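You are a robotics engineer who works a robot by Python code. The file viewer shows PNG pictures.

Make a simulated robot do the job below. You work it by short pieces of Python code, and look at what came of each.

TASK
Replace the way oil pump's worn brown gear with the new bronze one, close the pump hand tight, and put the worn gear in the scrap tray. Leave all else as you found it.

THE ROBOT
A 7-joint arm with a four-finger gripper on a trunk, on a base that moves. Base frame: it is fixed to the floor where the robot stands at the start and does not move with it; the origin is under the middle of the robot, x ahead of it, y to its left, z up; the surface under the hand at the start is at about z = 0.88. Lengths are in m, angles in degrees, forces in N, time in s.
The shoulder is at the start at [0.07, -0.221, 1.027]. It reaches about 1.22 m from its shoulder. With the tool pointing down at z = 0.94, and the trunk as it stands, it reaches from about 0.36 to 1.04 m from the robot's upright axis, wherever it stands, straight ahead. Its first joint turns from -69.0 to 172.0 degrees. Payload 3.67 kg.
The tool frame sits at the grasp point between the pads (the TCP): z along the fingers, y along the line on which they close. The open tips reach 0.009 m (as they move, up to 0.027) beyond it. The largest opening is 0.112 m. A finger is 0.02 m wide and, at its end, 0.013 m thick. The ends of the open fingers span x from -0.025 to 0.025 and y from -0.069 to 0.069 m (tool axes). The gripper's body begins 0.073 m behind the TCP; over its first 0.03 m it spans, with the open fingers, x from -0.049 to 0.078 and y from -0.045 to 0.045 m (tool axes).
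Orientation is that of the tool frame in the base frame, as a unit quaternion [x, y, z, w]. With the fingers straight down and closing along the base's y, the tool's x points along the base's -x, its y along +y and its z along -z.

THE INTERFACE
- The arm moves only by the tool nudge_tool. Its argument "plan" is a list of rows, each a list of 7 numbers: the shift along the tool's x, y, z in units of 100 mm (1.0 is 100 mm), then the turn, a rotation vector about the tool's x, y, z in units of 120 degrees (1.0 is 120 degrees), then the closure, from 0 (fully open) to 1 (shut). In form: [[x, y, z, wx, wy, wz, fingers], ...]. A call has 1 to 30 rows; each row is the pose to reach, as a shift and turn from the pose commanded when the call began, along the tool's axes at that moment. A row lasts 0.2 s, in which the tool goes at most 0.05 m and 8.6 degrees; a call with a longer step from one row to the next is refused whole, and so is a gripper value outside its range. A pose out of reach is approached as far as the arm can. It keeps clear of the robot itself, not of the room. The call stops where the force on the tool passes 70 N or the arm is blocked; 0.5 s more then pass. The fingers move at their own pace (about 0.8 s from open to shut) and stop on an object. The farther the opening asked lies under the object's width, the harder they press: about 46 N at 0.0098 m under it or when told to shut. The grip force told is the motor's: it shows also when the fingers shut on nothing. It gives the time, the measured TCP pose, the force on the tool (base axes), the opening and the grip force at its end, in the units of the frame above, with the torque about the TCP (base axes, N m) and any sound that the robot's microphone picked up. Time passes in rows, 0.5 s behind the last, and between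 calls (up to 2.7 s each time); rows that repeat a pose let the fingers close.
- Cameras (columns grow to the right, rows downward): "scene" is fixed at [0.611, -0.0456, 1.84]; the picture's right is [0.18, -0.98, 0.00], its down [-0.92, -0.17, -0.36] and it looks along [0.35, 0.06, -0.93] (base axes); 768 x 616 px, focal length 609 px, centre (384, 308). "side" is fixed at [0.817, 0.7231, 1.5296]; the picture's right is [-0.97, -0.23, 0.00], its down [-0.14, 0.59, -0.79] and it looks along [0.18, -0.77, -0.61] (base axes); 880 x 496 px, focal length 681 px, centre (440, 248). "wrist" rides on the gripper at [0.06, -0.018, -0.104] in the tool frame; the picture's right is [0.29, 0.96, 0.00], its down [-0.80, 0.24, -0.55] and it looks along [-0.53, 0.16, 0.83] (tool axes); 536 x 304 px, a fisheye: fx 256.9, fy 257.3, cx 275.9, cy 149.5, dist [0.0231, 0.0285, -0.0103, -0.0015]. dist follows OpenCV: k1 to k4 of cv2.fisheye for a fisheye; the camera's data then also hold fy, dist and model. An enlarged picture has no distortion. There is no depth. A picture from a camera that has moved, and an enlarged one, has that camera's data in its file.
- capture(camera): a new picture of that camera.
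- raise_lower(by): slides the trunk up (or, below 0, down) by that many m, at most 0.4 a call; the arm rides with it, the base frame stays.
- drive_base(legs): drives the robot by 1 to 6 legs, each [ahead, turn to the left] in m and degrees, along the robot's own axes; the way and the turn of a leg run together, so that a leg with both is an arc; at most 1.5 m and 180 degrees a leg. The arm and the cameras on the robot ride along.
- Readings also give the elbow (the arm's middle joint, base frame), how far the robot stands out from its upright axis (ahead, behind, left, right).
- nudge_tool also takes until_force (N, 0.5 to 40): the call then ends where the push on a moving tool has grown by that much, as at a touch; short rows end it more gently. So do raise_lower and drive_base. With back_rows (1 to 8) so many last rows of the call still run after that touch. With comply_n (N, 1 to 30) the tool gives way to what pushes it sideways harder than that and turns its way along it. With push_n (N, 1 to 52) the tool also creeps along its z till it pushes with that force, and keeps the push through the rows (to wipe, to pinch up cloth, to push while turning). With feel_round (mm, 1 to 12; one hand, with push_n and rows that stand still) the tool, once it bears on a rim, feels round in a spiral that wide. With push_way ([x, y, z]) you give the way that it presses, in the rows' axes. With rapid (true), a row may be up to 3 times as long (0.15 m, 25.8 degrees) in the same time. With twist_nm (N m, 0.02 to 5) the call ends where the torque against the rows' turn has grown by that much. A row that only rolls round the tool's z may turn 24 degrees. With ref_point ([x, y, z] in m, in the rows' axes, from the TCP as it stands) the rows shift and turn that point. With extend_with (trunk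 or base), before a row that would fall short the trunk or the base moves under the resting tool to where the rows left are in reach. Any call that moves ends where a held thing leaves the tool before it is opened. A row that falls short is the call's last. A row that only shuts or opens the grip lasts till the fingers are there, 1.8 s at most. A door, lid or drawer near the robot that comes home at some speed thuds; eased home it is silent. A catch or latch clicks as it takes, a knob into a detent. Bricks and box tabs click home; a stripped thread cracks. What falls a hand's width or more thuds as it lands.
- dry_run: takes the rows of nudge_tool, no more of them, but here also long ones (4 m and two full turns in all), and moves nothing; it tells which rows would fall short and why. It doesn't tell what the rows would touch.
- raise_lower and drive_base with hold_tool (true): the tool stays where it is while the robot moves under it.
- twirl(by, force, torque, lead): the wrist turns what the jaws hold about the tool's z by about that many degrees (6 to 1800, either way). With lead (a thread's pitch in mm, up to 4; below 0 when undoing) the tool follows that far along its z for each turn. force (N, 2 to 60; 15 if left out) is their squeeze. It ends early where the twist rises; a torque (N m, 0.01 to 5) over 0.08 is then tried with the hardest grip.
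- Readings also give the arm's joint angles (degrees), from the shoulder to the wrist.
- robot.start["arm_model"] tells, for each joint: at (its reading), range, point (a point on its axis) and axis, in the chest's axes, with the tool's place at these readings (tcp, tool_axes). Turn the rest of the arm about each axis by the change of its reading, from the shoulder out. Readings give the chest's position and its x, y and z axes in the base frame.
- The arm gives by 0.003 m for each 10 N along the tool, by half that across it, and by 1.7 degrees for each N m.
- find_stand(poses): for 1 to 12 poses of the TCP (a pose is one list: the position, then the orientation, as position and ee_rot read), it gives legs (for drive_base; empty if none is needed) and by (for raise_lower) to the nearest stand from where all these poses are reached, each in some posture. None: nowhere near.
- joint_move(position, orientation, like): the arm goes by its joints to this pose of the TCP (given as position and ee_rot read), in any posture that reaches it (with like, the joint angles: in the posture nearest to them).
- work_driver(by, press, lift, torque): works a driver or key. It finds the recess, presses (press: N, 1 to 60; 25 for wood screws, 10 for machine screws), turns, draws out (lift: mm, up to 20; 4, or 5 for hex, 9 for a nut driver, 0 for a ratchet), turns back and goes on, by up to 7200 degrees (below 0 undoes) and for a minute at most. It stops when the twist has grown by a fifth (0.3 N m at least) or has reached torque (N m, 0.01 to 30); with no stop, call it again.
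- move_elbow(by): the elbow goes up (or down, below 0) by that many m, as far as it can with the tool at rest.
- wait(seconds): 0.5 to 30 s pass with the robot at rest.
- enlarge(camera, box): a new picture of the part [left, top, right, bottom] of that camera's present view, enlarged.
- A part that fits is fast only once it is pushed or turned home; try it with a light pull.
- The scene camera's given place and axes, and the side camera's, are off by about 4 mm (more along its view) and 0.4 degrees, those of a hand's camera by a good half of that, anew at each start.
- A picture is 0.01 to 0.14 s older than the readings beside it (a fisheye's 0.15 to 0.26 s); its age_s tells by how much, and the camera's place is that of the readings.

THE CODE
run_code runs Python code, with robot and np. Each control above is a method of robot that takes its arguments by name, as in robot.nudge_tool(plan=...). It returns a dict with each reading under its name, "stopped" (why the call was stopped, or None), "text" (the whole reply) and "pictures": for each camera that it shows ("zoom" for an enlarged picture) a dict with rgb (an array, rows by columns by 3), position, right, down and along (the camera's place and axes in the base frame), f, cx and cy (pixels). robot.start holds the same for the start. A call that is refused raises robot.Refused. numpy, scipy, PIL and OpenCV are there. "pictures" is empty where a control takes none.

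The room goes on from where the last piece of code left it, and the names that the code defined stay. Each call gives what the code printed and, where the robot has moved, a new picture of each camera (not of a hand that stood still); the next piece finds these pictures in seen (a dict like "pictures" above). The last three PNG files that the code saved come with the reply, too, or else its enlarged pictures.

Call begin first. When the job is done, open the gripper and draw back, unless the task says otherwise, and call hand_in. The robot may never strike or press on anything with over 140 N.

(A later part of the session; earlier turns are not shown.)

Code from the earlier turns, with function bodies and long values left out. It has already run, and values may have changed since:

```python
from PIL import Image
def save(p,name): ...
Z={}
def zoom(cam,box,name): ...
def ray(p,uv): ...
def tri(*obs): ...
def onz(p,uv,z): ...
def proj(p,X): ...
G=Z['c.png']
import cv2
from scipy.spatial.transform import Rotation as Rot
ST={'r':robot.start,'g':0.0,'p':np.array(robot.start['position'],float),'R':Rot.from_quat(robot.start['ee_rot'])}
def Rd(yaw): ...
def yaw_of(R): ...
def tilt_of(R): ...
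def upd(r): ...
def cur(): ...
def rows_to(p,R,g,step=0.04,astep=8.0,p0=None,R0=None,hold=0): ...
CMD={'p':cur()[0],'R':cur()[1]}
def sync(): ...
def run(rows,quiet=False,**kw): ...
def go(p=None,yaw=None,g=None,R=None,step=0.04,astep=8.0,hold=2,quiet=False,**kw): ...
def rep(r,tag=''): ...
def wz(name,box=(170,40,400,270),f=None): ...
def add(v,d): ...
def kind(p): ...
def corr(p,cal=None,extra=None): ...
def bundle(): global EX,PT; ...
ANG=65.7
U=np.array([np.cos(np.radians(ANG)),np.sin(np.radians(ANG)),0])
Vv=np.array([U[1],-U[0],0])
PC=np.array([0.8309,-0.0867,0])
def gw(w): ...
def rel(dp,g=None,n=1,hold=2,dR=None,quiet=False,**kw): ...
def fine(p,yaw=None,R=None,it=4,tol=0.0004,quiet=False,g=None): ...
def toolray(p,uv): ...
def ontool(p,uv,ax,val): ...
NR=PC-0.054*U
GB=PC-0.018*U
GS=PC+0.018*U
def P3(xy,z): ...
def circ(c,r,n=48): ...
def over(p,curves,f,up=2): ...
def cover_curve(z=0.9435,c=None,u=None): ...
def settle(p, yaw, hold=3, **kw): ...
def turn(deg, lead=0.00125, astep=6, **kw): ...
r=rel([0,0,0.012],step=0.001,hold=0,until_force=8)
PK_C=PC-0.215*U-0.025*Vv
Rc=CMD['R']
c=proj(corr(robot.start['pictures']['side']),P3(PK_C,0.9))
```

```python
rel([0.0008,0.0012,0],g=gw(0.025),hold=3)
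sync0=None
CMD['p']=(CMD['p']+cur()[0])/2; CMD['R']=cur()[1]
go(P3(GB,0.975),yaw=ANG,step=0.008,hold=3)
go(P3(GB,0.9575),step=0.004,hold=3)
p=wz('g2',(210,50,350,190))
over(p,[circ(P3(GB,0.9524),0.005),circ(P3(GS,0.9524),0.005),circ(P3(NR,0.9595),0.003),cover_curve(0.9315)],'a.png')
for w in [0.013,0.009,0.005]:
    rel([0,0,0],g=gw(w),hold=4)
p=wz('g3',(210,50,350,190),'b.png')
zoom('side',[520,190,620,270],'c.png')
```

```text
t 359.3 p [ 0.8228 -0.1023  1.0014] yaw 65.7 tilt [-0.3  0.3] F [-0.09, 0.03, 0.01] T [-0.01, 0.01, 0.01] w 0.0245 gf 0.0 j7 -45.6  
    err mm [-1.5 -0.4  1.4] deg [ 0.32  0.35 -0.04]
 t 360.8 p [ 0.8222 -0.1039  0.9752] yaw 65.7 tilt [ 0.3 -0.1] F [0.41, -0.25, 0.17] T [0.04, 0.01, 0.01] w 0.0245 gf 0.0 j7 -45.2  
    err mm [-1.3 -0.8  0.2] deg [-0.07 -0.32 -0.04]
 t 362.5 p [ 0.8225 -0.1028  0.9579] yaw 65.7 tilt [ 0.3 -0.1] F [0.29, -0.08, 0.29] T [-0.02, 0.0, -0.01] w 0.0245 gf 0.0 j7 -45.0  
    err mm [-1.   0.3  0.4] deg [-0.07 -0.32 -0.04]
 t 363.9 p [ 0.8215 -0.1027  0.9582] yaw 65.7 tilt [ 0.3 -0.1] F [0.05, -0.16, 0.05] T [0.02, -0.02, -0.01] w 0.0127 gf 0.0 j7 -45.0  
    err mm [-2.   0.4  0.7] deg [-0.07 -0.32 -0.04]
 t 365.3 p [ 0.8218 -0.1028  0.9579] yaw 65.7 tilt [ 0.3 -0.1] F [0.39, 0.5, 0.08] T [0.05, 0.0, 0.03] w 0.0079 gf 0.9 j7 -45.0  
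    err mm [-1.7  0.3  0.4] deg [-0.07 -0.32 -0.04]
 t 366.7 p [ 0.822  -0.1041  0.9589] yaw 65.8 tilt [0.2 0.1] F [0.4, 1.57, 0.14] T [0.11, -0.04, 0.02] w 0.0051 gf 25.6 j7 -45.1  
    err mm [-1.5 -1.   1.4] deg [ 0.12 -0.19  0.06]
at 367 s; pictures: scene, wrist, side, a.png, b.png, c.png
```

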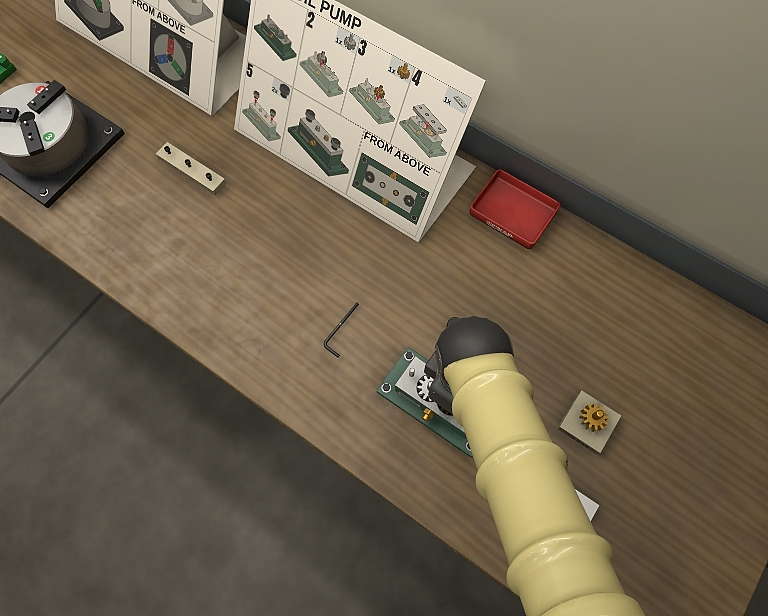

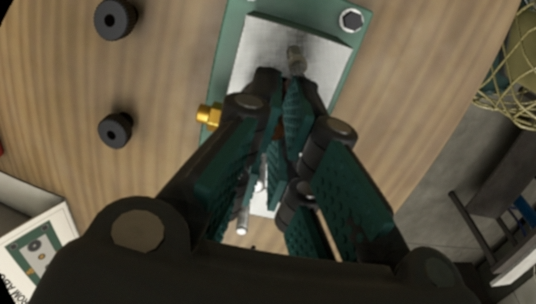

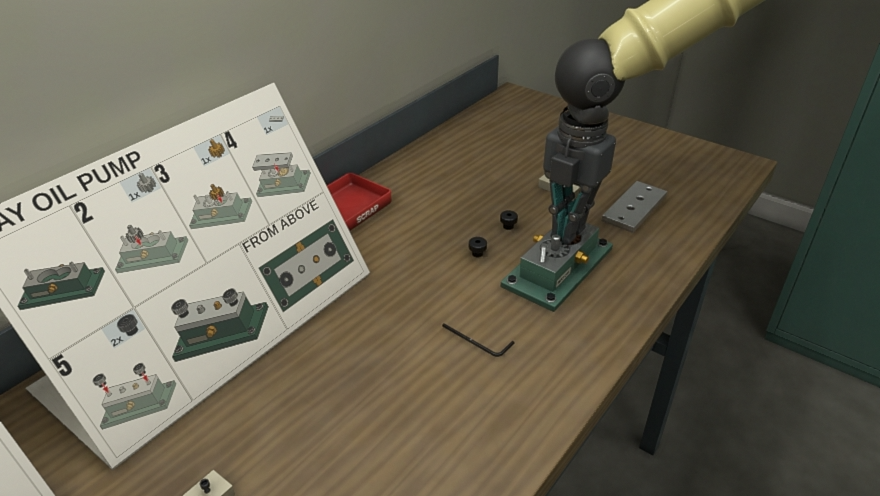

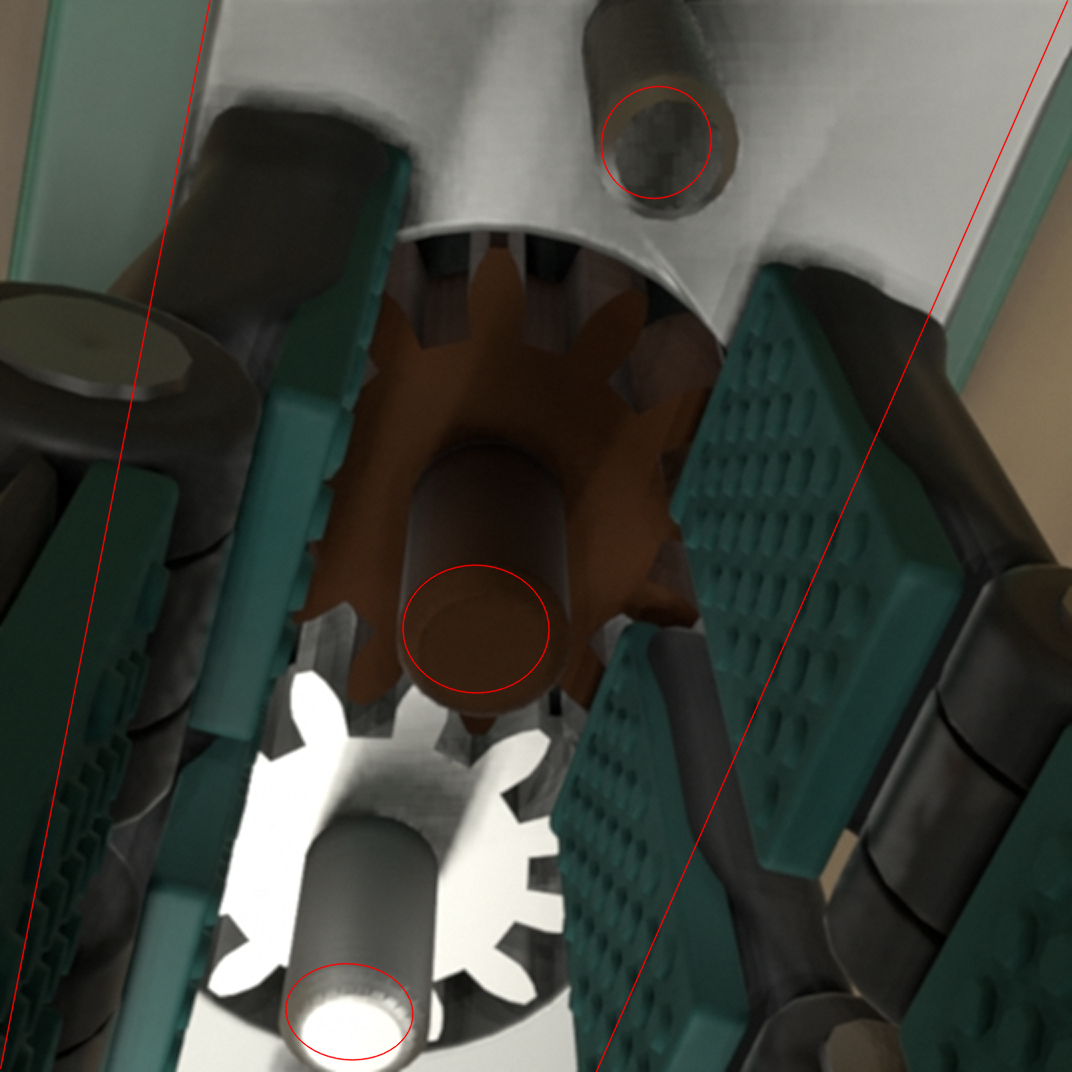

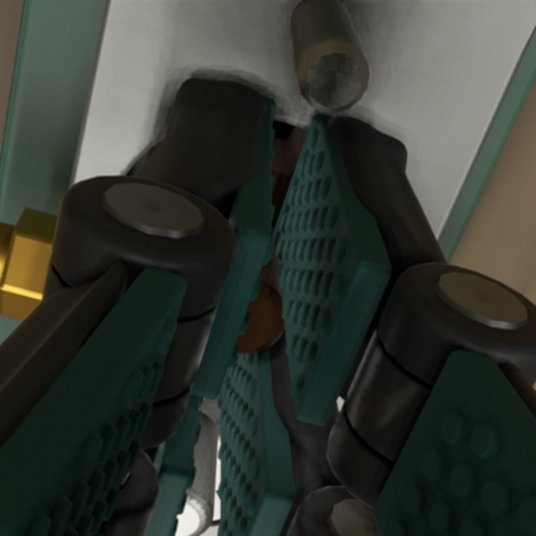

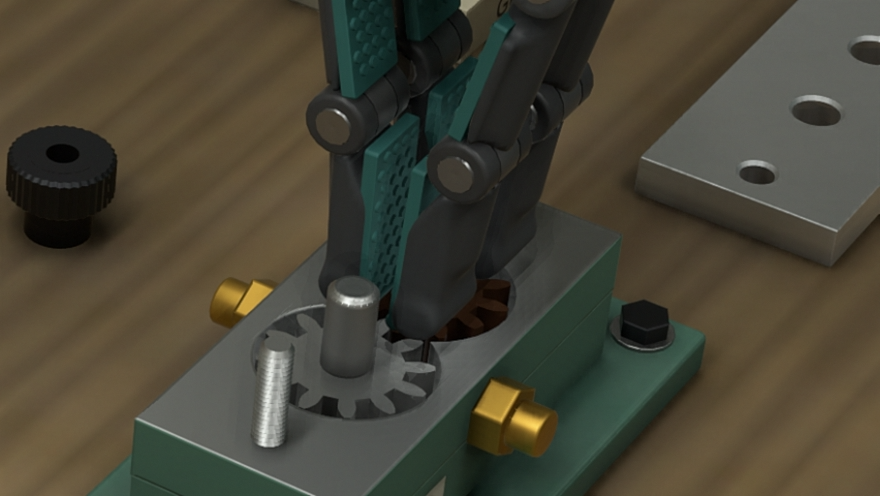

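```python
GB_pose=cur()
rel([0,0.0003,0],hold=1,quiet=True)
r=rel([0,0,0.012],step=0.001,hold=0,until_force=8)
zoom('side',[520,190,620,270],'a.png')
if not r['stopped']:
    r=rel([0,0,0.014],step=0.001,hold=0,until_force=8)
    zoom('side',[520,180,620,270],'b.png'); wz('g4',(190,30,380,200),'c.png')
```

```text
t 370.2 p [ 0.8222 -0.1031  0.9692] yaw 65.7 tilt [ 0.1 -0.2] F [-0.6, -0.5, -1.1] T [0.01, 0.03, 0.01] w 0.0051 gf 25.8 j7 -45.1  
    err mm [-1.3 -0.3 -0.3] deg [-0.19 -0.12 -0.04]
 t 373.5 p [ 0.8224 -0.1027  0.9846] yaw 65.7 tilt [ 0.1 -0.2] F [-0.9, -0.4, -0.8] T [-0.04, -0.02, -0.01] w 0.0051 gf 25.6 j7 -45.2  
    err mm [-1.1  0.1  1.1] deg [-0.19 -0.12 -0.04]
at 374 s; pictures: scene, wrist, side, a.png, b.png, c.png
```

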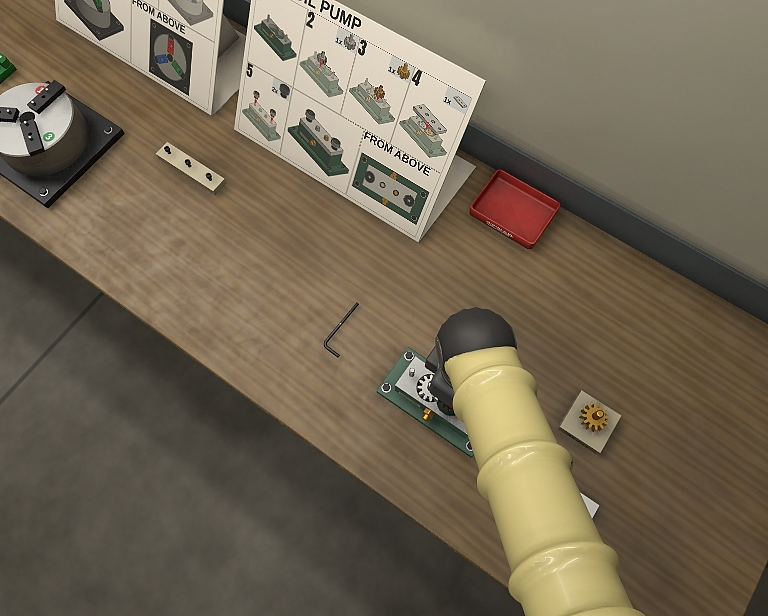

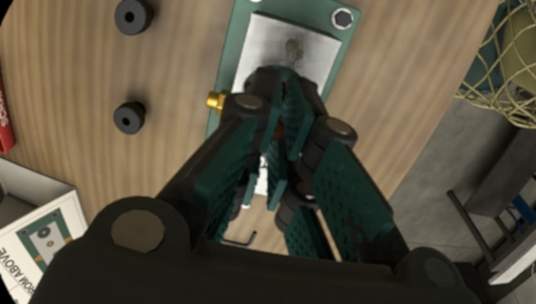

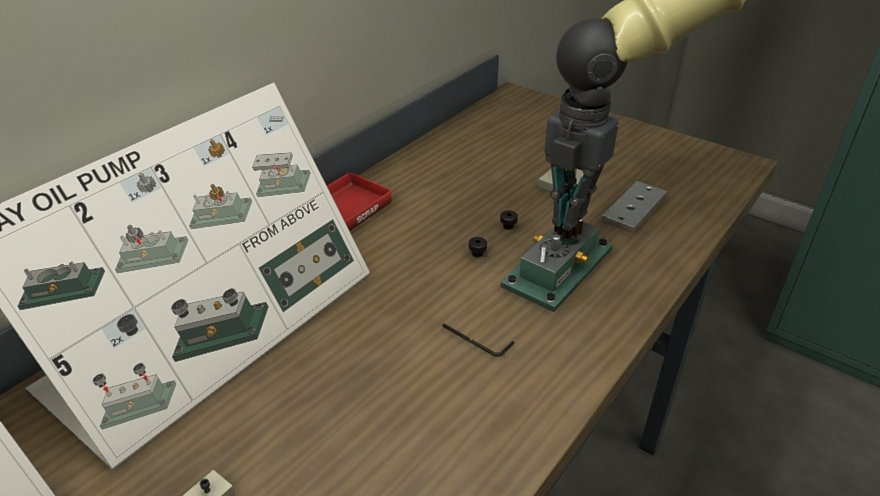

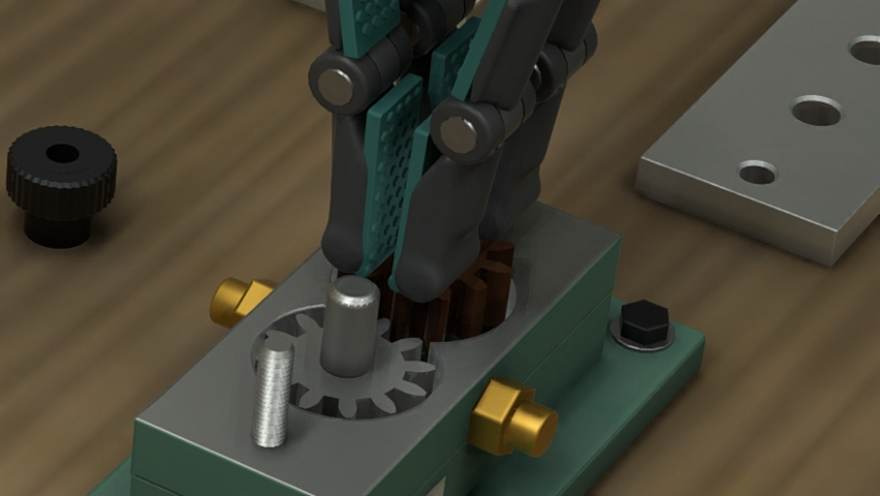

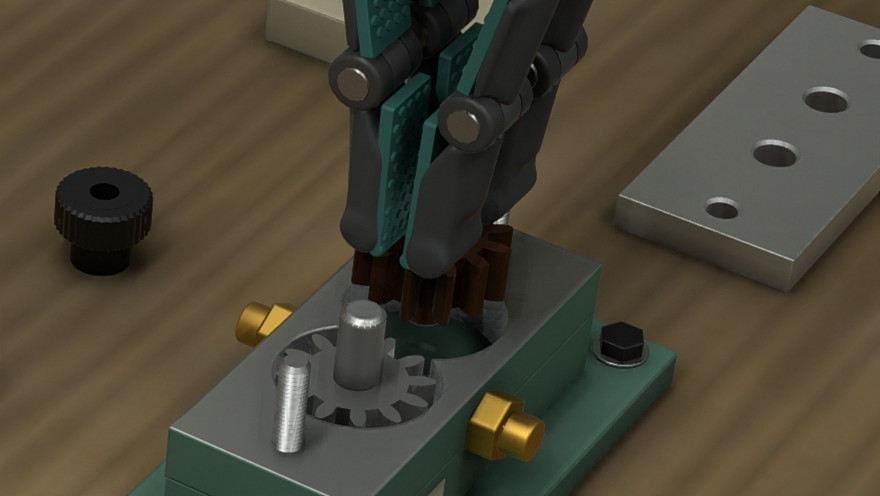

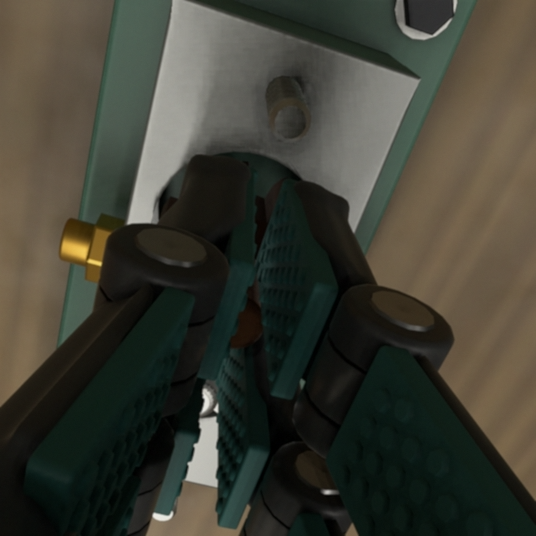

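```python
r=rel([0,0,0.02],step=0.002,hold=0,until_force=8)
rel([0,0,0.04],step=0.02,quiet=True)
go([0.80,-0.19,1.045],step=0.03,hold=3)
zoom('side',[540,150,640,260],'a.png')
Z['empty_s']=zoom('scene',[395,360,490,440],'b.png')
T1=zoom('scene',[460,155,570,260],'c.png')
def dry(p,R,g=None):
    d=CMD['R'].inv().apply(np.array(p)-CMD['p']); w=(CMD['R'].inv()*R).as_rotvec(degrees=True)
    r=robot.dry_run(plan=[[float(x) for x in list(d*10)+list(w/120)+[ST['g']]]]); print(r['text'])
dry([1.19,-0.17,0.95],Rd(0))
for t in [20,30,40,50]:
    print(t); dry([1.18,-0.17,0.94],Rot.from_euler('y',-t,degrees=True)*Rd(0))
print(robot.find_stand(poses=[[1.195,-0.168,0.94]+list(map(float,Rd(20).as_quat())),[1.195,-0.168,1.03]+list(map(float,Rd(20).as_quat()))])['text'])
```

```text
t 376.0 p [ 0.8209 -0.1047  1.0025] yaw 65.8 tilt [ 0.4 -0.3] F [-0.1, 0.2, -2.0] T [0.04, -0.01, 0.0] w 0.0051 gf 26.0 j7 -45.5  
    err mm [-2.6 -1.9 -1. ] deg [-0.26 -0.44  0.06]
 t 378.7 p [ 0.7966 -0.1911  1.0432] yaw 65.7 tilt [ 0.3 -0.2] F [-0.02, -0.36, -1.49] T [0.02, 0.01, 0.0] w 0.0051 gf 26.1 j7 -49.6  
    err mm [-3.4 -1.1 -1.8] deg [-0.23 -0.28 -0.04]
would fall short: row 1 (row 1: the arm is stretched; short by 0.135 m and 22.0 degrees; no clear posture reaches the last pose from here; it does with the base 0.2 m ahead and 0.0 to the left; with extend_with the robot looks for a place from which the rows are in reach)
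20
would fall short: row 1 (row 1: the arm is stretched; short by 0.05 m and 8.0 degrees; no clear posture reaches the last pose from here; it does with the base 0.2 m ahead and 0.0 to the left; with extend_with the robot looks for a place from which the rows are in reach)
30
every row is in reach
40
every row is in reach
50
every row is in reach
legs: [[0.375, 0.0]]
by: 0.0
at 379 s; pictures: scene, wrist, side, a.png, b.png, c.png
```

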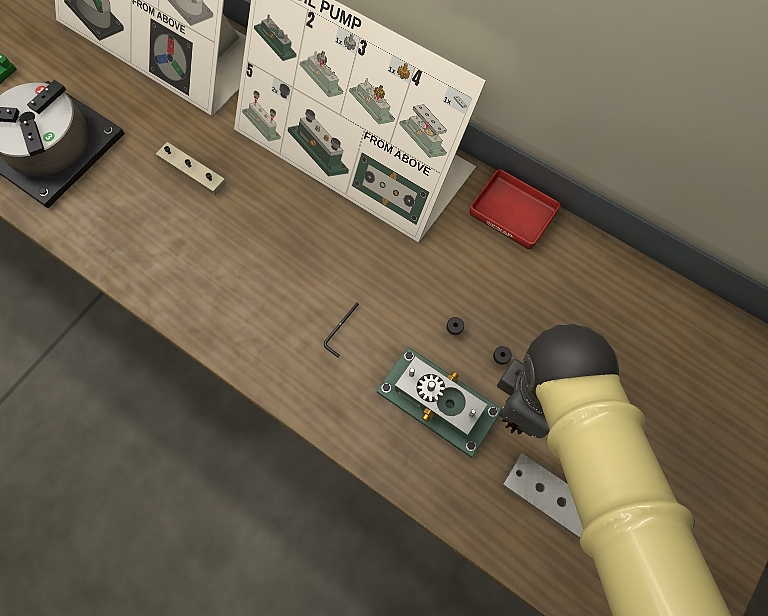

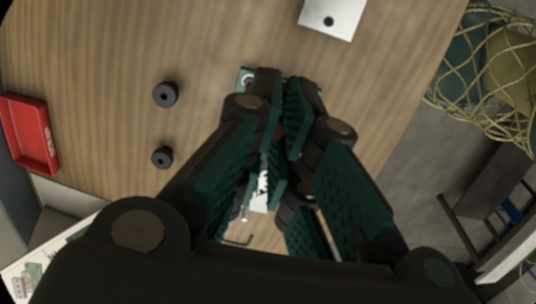

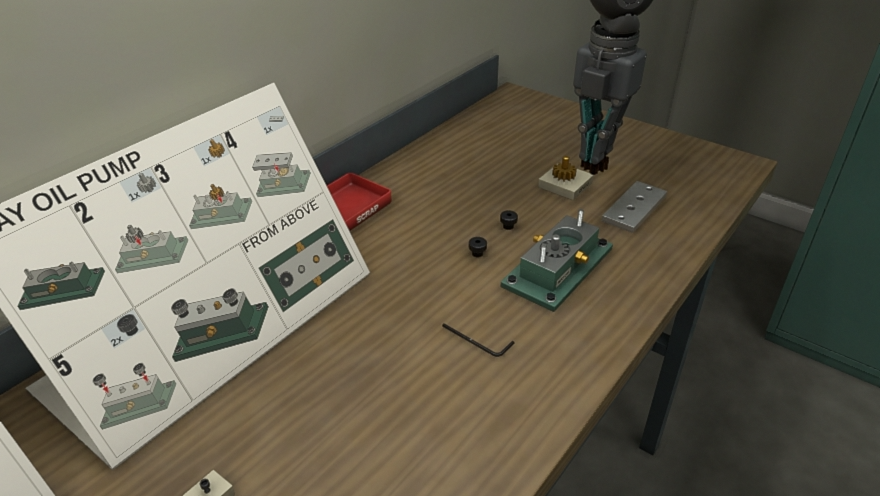

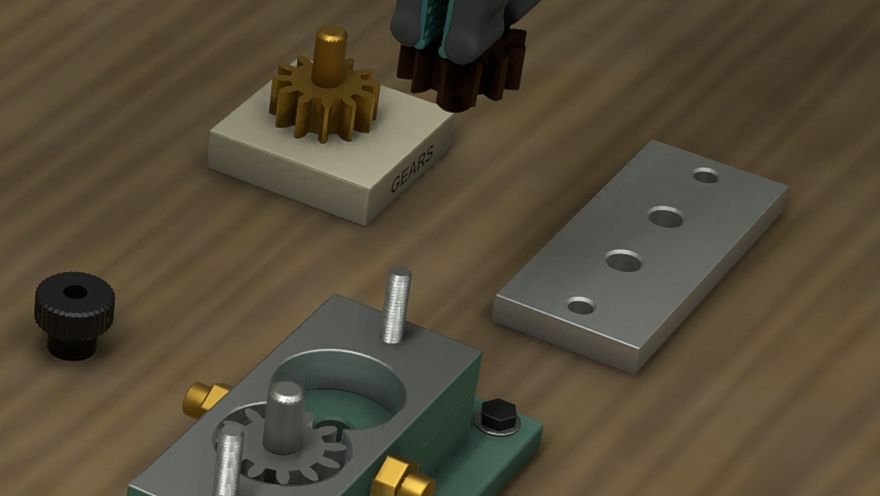

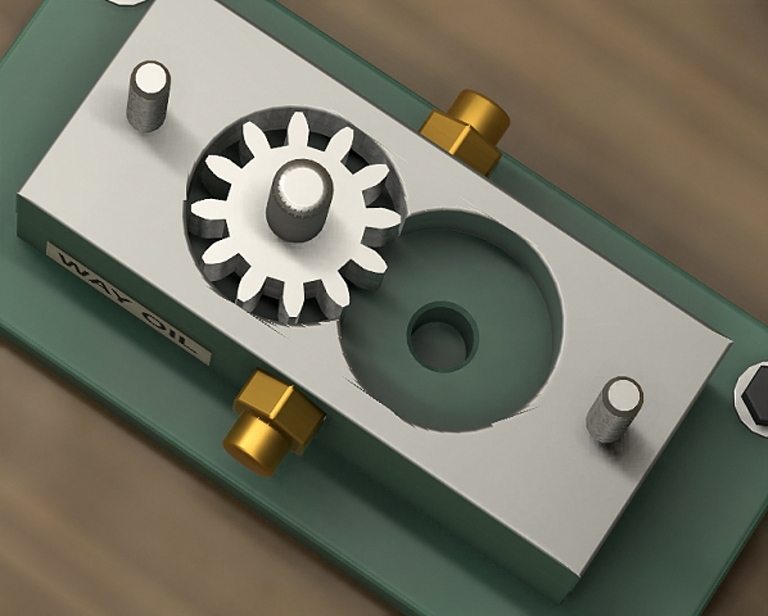

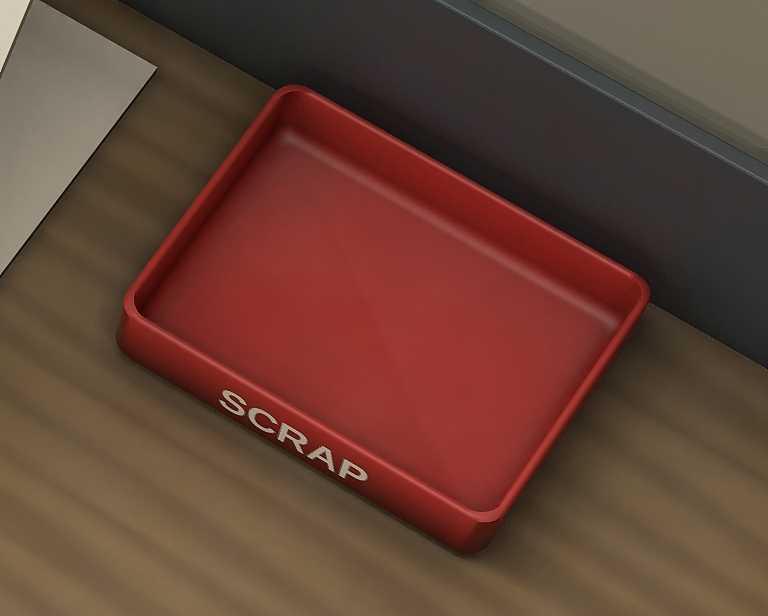

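```python
RT=Rot.from_euler('y',-37,degrees=True)*Rd(0)
PK_W=np.array([1.0,-0.37,0])
sync()
go(P3(PK_W,1.04),R=RT,step=0.03,astep=6,hold=3)
print(ST['r']['joint angles'],ST['r']['elbow'])
sync()
go(P3(PK_W,0.95),R=RT,step=0.015,hold=3)
c=proj(corr(robot.start['pictures']['side']),P3(PK_W,0.92))
zoom('side',[int(c[0]-60),int(c[1]-50),int(c[0]+60),int(c[1]+40)],'b.png')
```

```text
t 382.2 p [ 1.0019 -0.3709  1.0426] yaw -0.0 tilt [34.6  0. ] F [0.78, -0.26, -1.52] T [-0.01, 0.06, -0.01] w 0.0048 gf 25.9 j7 -9.8  
    err mm [ 1.9 -0.9  2.6] deg [ 0.   -0.09  0.  ]
[140.4, 11.4, -1.8, 75.7, -1.9, -27.4, -9.8] [0.4223, -0.3248, 1.395]
 t 385.0 p [ 0.9985 -0.3696  0.9505] yaw 0.0 tilt [34.6 -0.1] F [-0.01, -0.19, -1.1] T [0.05, 0.03, -0.04] w 0.0048 gf 25.8 j7 -10.3  
    err mm [-1.5  0.4  0.5] deg [-0.11 -0.09 -0.04]
at 385 s; pictures: scene, wrist, side, b.png
```

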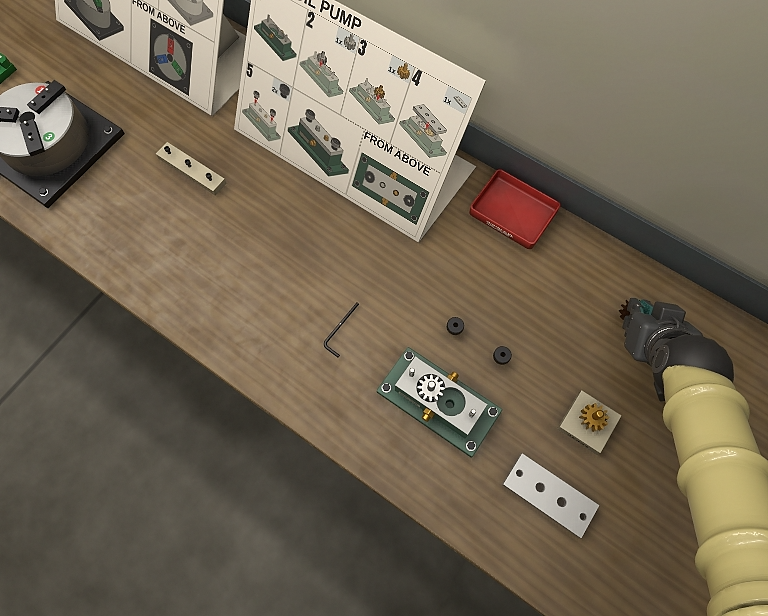

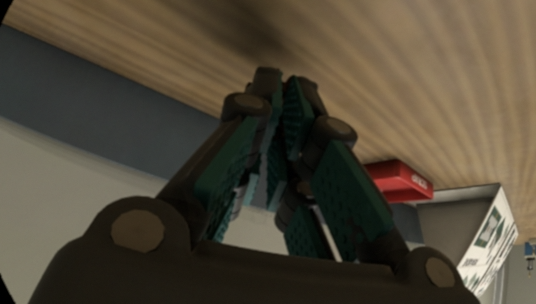

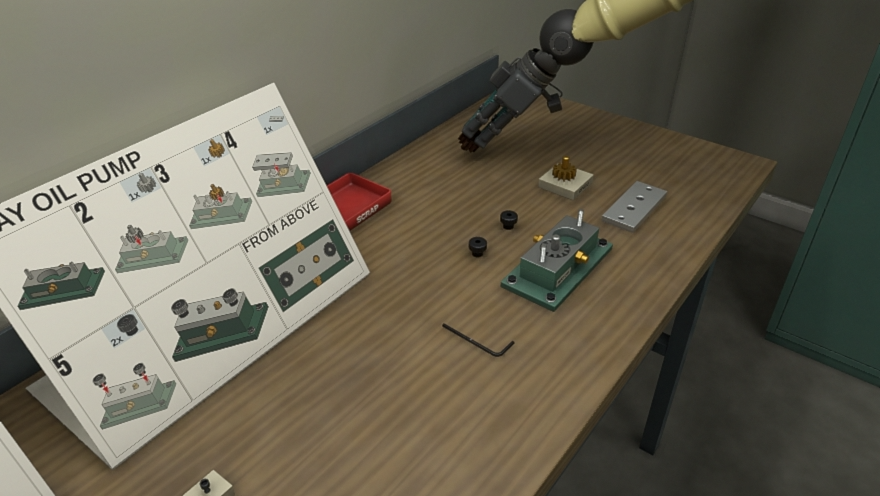

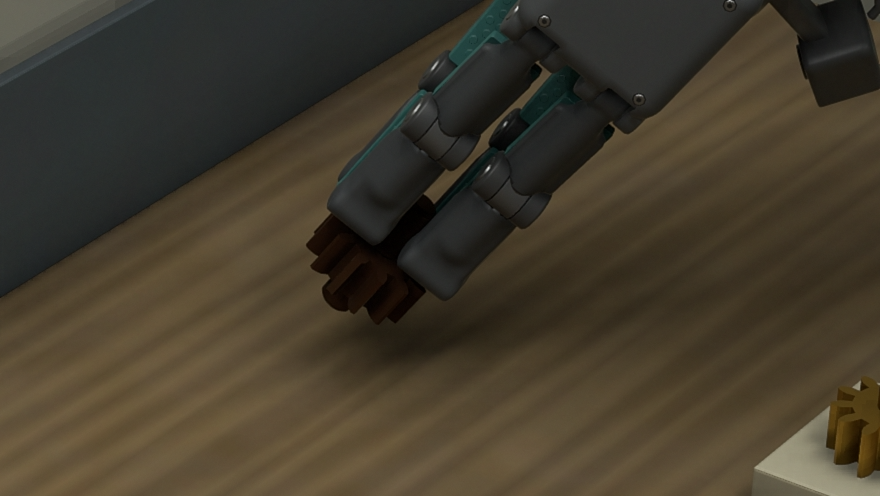

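```python
r=rel([0,0,-0.026],step=0.001,hold=0,until_force=2.5)
W_pose=cur()
box=[int(c[0]-40),int(c[1]-25),int(c[0]+30),int(c[1]+30)]
zoom('side',box,'a.png')
if r['stopped']:
    for w in [0.009,0.013,0.018,0.03]:
        rel([0,0,0],g=gw(w),hold=4,quiet=w<0.02)
    zoom('side',box,'b.png'); wz('wpark',(210,40,350,180),'c.png')
```

```text
t 390.5 p [ 0.9993 -0.3688  0.928 ] yaw -0.0 tilt [34.6  0. ] F [0.2, -0.3, -0.9] T [-0.04, 0.0, 0.03] w 0.0048 gf 25.5 j7 -10.4 STOP stopped in row 25: the force on the tool changed by as much as was asked; the commanded pose now lies on the row's line, as far along as the tool got
    ["stopped in row 25: the force on the tool changed by as much as was asked; the commanded pose now lies on the row's line, as far along as the tool got"]
    err mm [0. 0. 0.] deg [0. 0. 0.]
 t 395.8 p [ 0.9986 -0.3679  0.9279] yaw -0.2 tilt [34.6  0.1] F [0.03, -0.05, 0.16] T [0.0, 0.0, 0.04] w 0.03 gf 0.0 j7 -10.5  
    err mm [-0.7  0.9 -0.1] deg [ 0.15  0.   -0.07]
at 396 s; pictures: scene, wrist, side, a.png, b.png, c.png
```

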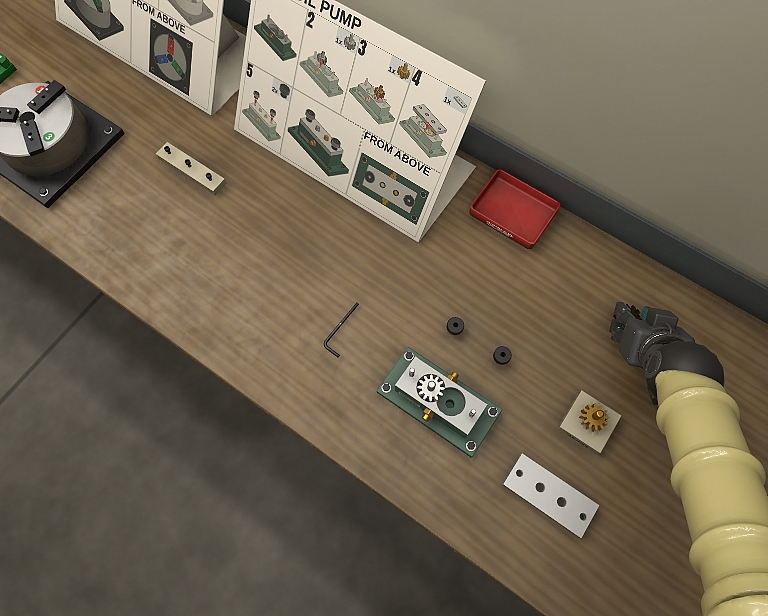

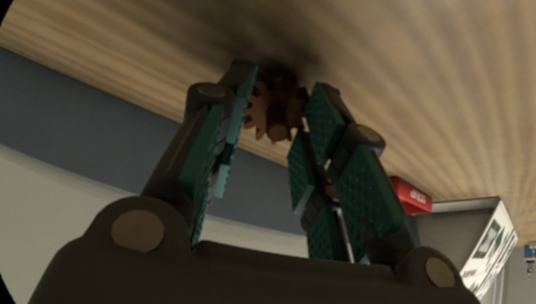

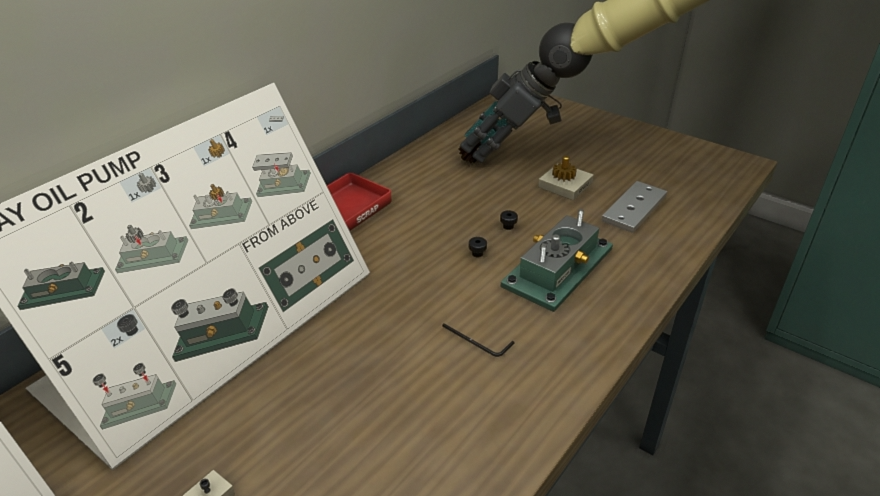

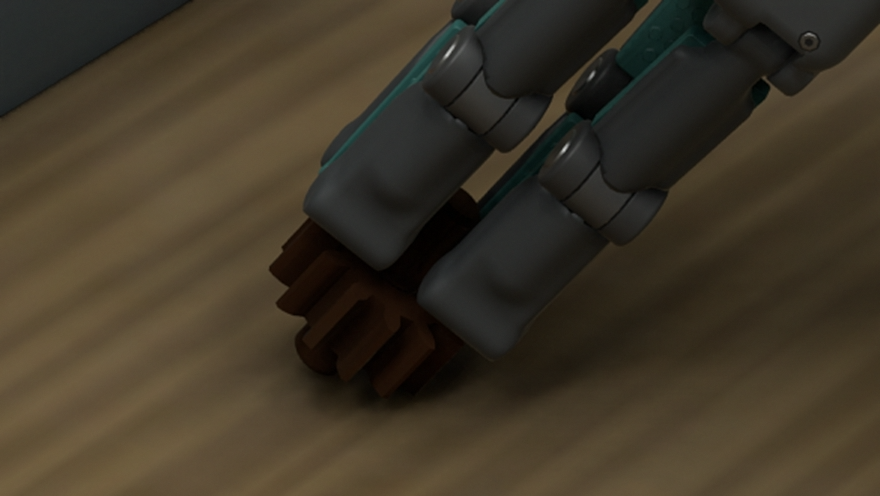

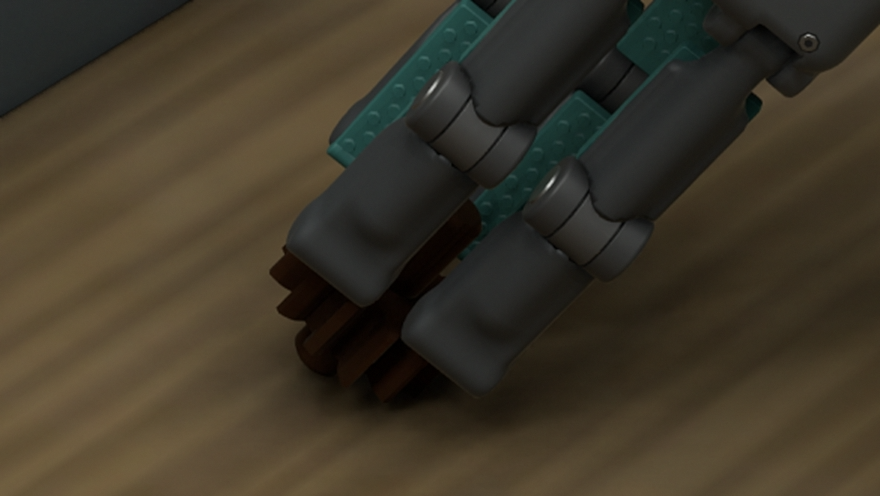

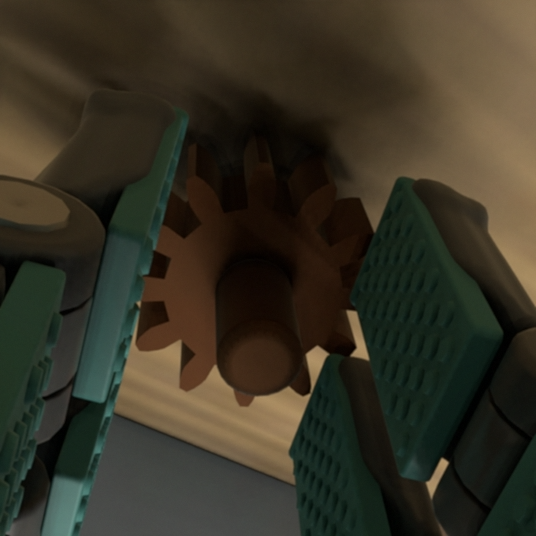

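```python
rel(-0.04*CMD['R'].apply([0,0,1]),step=0.01,quiet=True)
rel([0,0,0.07],step=0.03,quiet=True)
NG=PT['gtop'].copy()
Z['empty_s']=zoom('scene',[395,360,490,440],'e.png')
sync()
go(P3(NG,1.02),yaw=ANG,g=gw(0.06),step=0.03,hold=3)
settle(P3(NG,0.99),ANG)
p=wz('ng1',(215,30,335,150))
over(p,[circ(NG,0.005),circ(P3(NG,NG[2]-0.022),0.021)],'a.png')
def topview(p,c,z,half=0.026,n=520):
    q=corr(p); s=np.linspace(-half,half,n); X,Y=np.meshgrid(s,-s)
    # picture right = +x, up = +y
    Pw=np.stack([c[0]+X,c[1]+Y,np.full_like(X,z)],-1)-q['position']
    d=Pw@q['along']; u=q['cx']+q['f']*(Pw@q['right'])/d; v=q['cy']+q['f']*(Pw@q['down'])/d
    return cv2.remap(np.asarray(p['rgb']).astype(np.uint8),u.astype(np.float32),v.astype(np.float32),cv2.INTER_CUBIC)
ims=[topview(Z['empty_s'],GS,0.9305),topview(G,NG,NG[2]-0.022),topview(p,NG,NG[2]-0.022)]
for im in ims:
    cv2.circle(im,(260,260),210,(255,0,0),1); cv2.circle(im,(260,260),60,(255,0,0),1)
Image.fromarray(np.hstack(ims)).save('b.png')
```

```text
t 401.6 p [ 0.8471 -0.3235  1.0213] yaw 65.7 tilt [-0.1 -0.1] F [-0.17, 0.12, -0.4] T [0.0, 0.04, -0.03] w 0.0599 gf 0.0 j7 -58.2  
    err mm [1.7 0.1 1.3] deg [-0.06  0.1  -0.04]
settle t 403.5 p [ 0.8423 -0.3236  0.9912] yaw 65.7 tilt [-0.2 -0.1] F [0.14, 0.06, -0.12] T [-0.01, -0.02, -0.03] w 0.0599 gf 0.0 j7 -57.7  
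    off [-3.1 -0.   1.2]
at 404 s; pictures: scene, wrist, side, e.png, a.png, b.png
```

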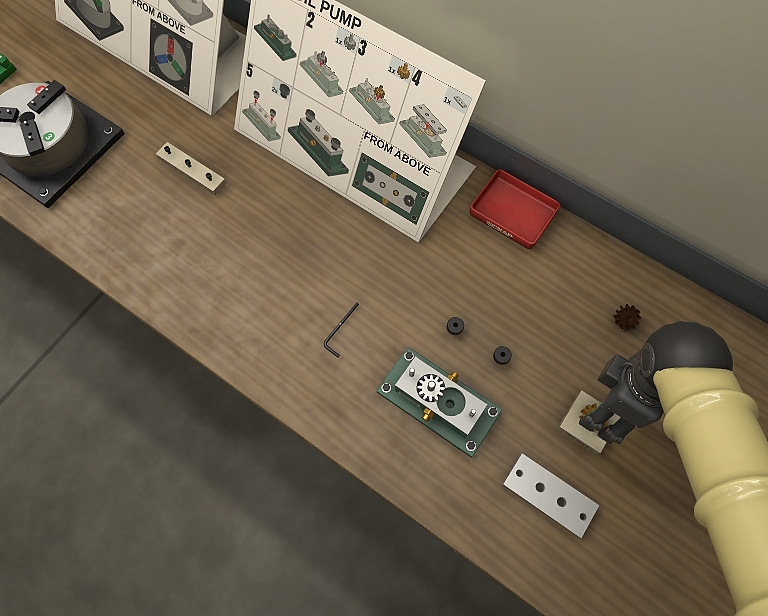

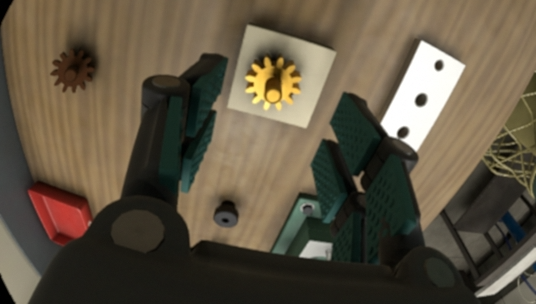

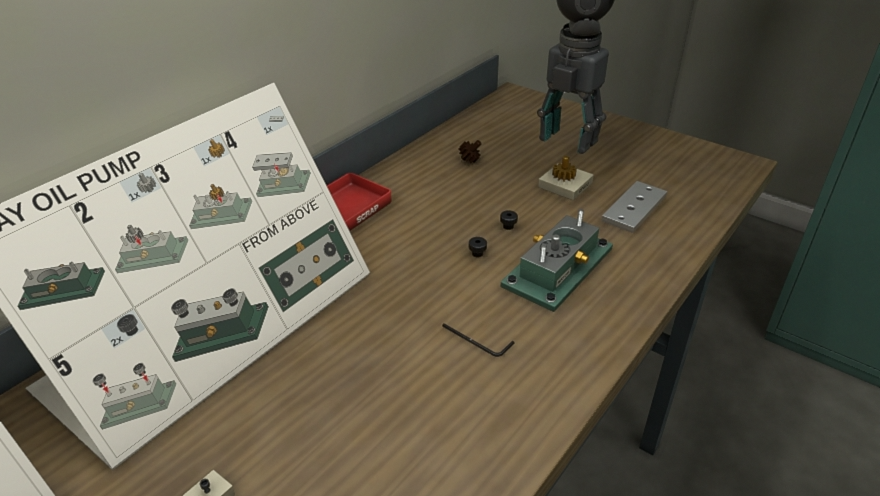

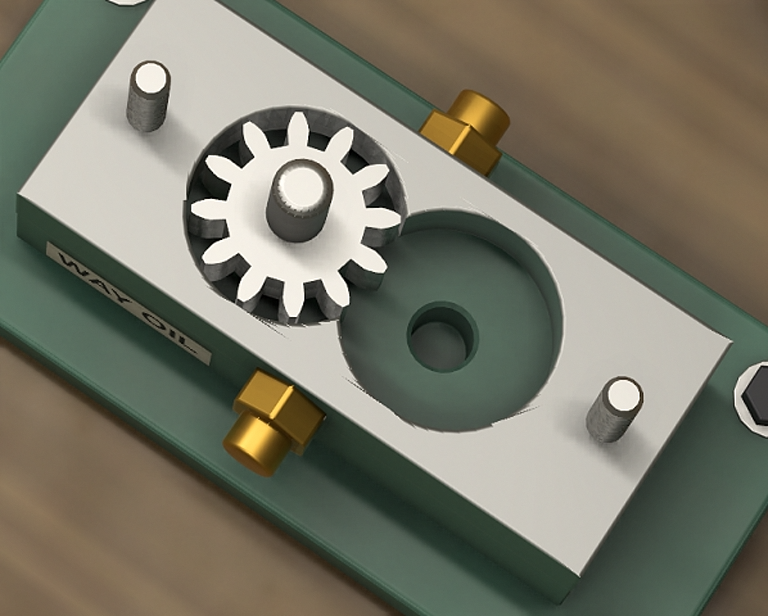

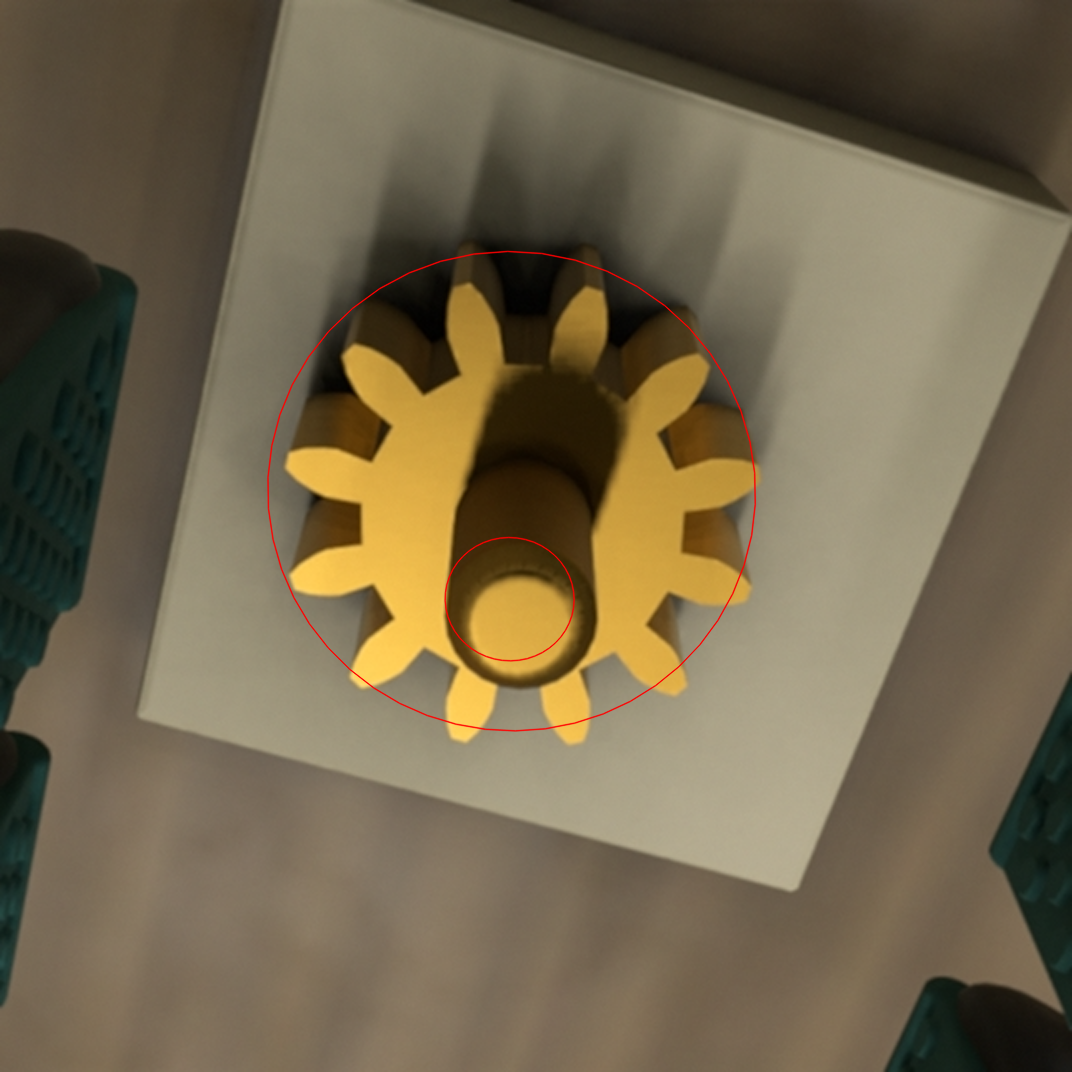

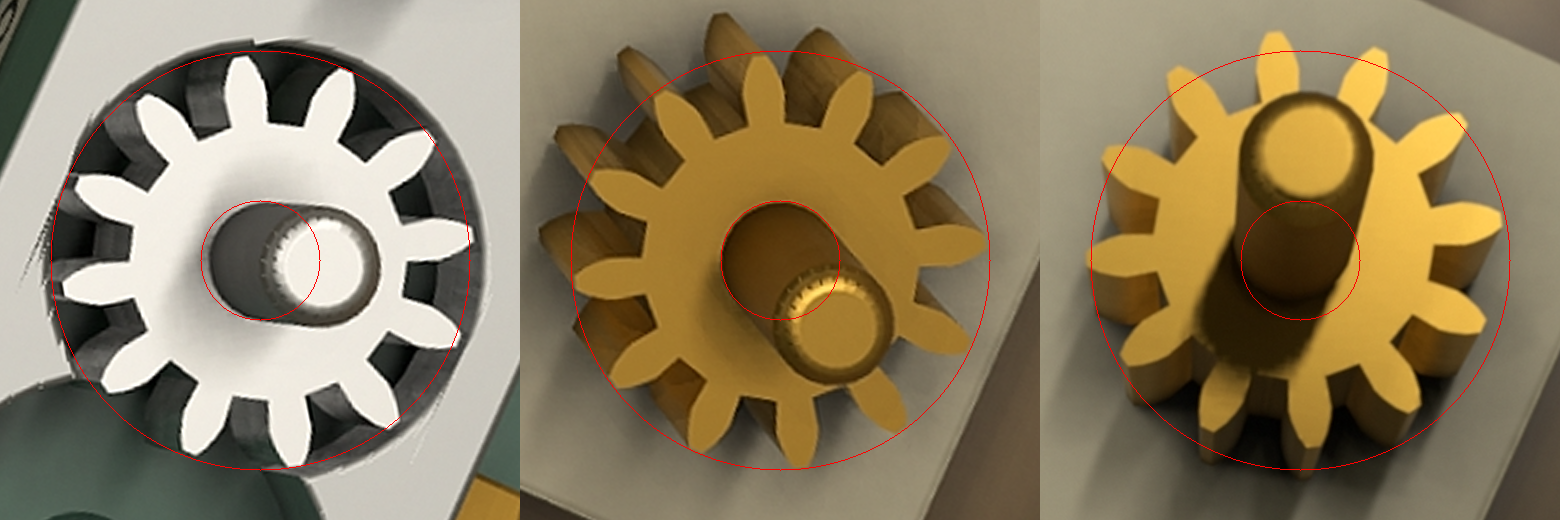

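```python
NG2=NG+np.array([-0.0006,0.0016,0]); YP=ANG-14.3
CMD['p']=0.3*CMD['p']+0.7*cur()[0]; CMD['R']=cur()[1]
go(P3(NG2,0.97),yaw=YP,g=gw(0.028),step=0.01,hold=3)
go(P3(NG2,0.9435),step=0.005,hold=3)
p=wz('ng2',(210,50,350,190))
over(p,[circ(NG2,0.0045),circ(P3(NG2,NG[2]-0.022),0.021)],'a.png')
def tool_circle_img(p,f,zs=(0.0056,),rs=(0.0045,),extra=[]):
    t,R=p['tcp']; over(p,[t+R.apply(circ([0,0,z],r)) for z,r in zip(zs,rs)]+extra,f)
tool_circle_img(p,'b.png',(0.0056,0.0276),(0.0045,0.0207))
```

```text
t 404.8 p [ 0.8451 -0.3206  0.9701] yaw 51.7 tilt [0. 0.] F [0.02, 0.27, 0.26] T [0.0, 0.02, 0.01] w 0.0281 gf 0.0 j7 -46.2  
    err mm [0.3 1.4 0.1] deg [-0.   0.   0.3]
 t 406.7 p [ 0.8455 -0.3197  0.9428] yaw 51.7 tilt [0. 0.] F [0.13, -0.11, -0.14] T [0.03, -0.01, 0.0] w 0.0281 gf 0.1 j7 -46.0  
    err mm [ 0.7  2.3 -0.7] deg [-0.   0.   0.3]
at 407 s; pictures: scene, wrist, side, a.png, b.png
```

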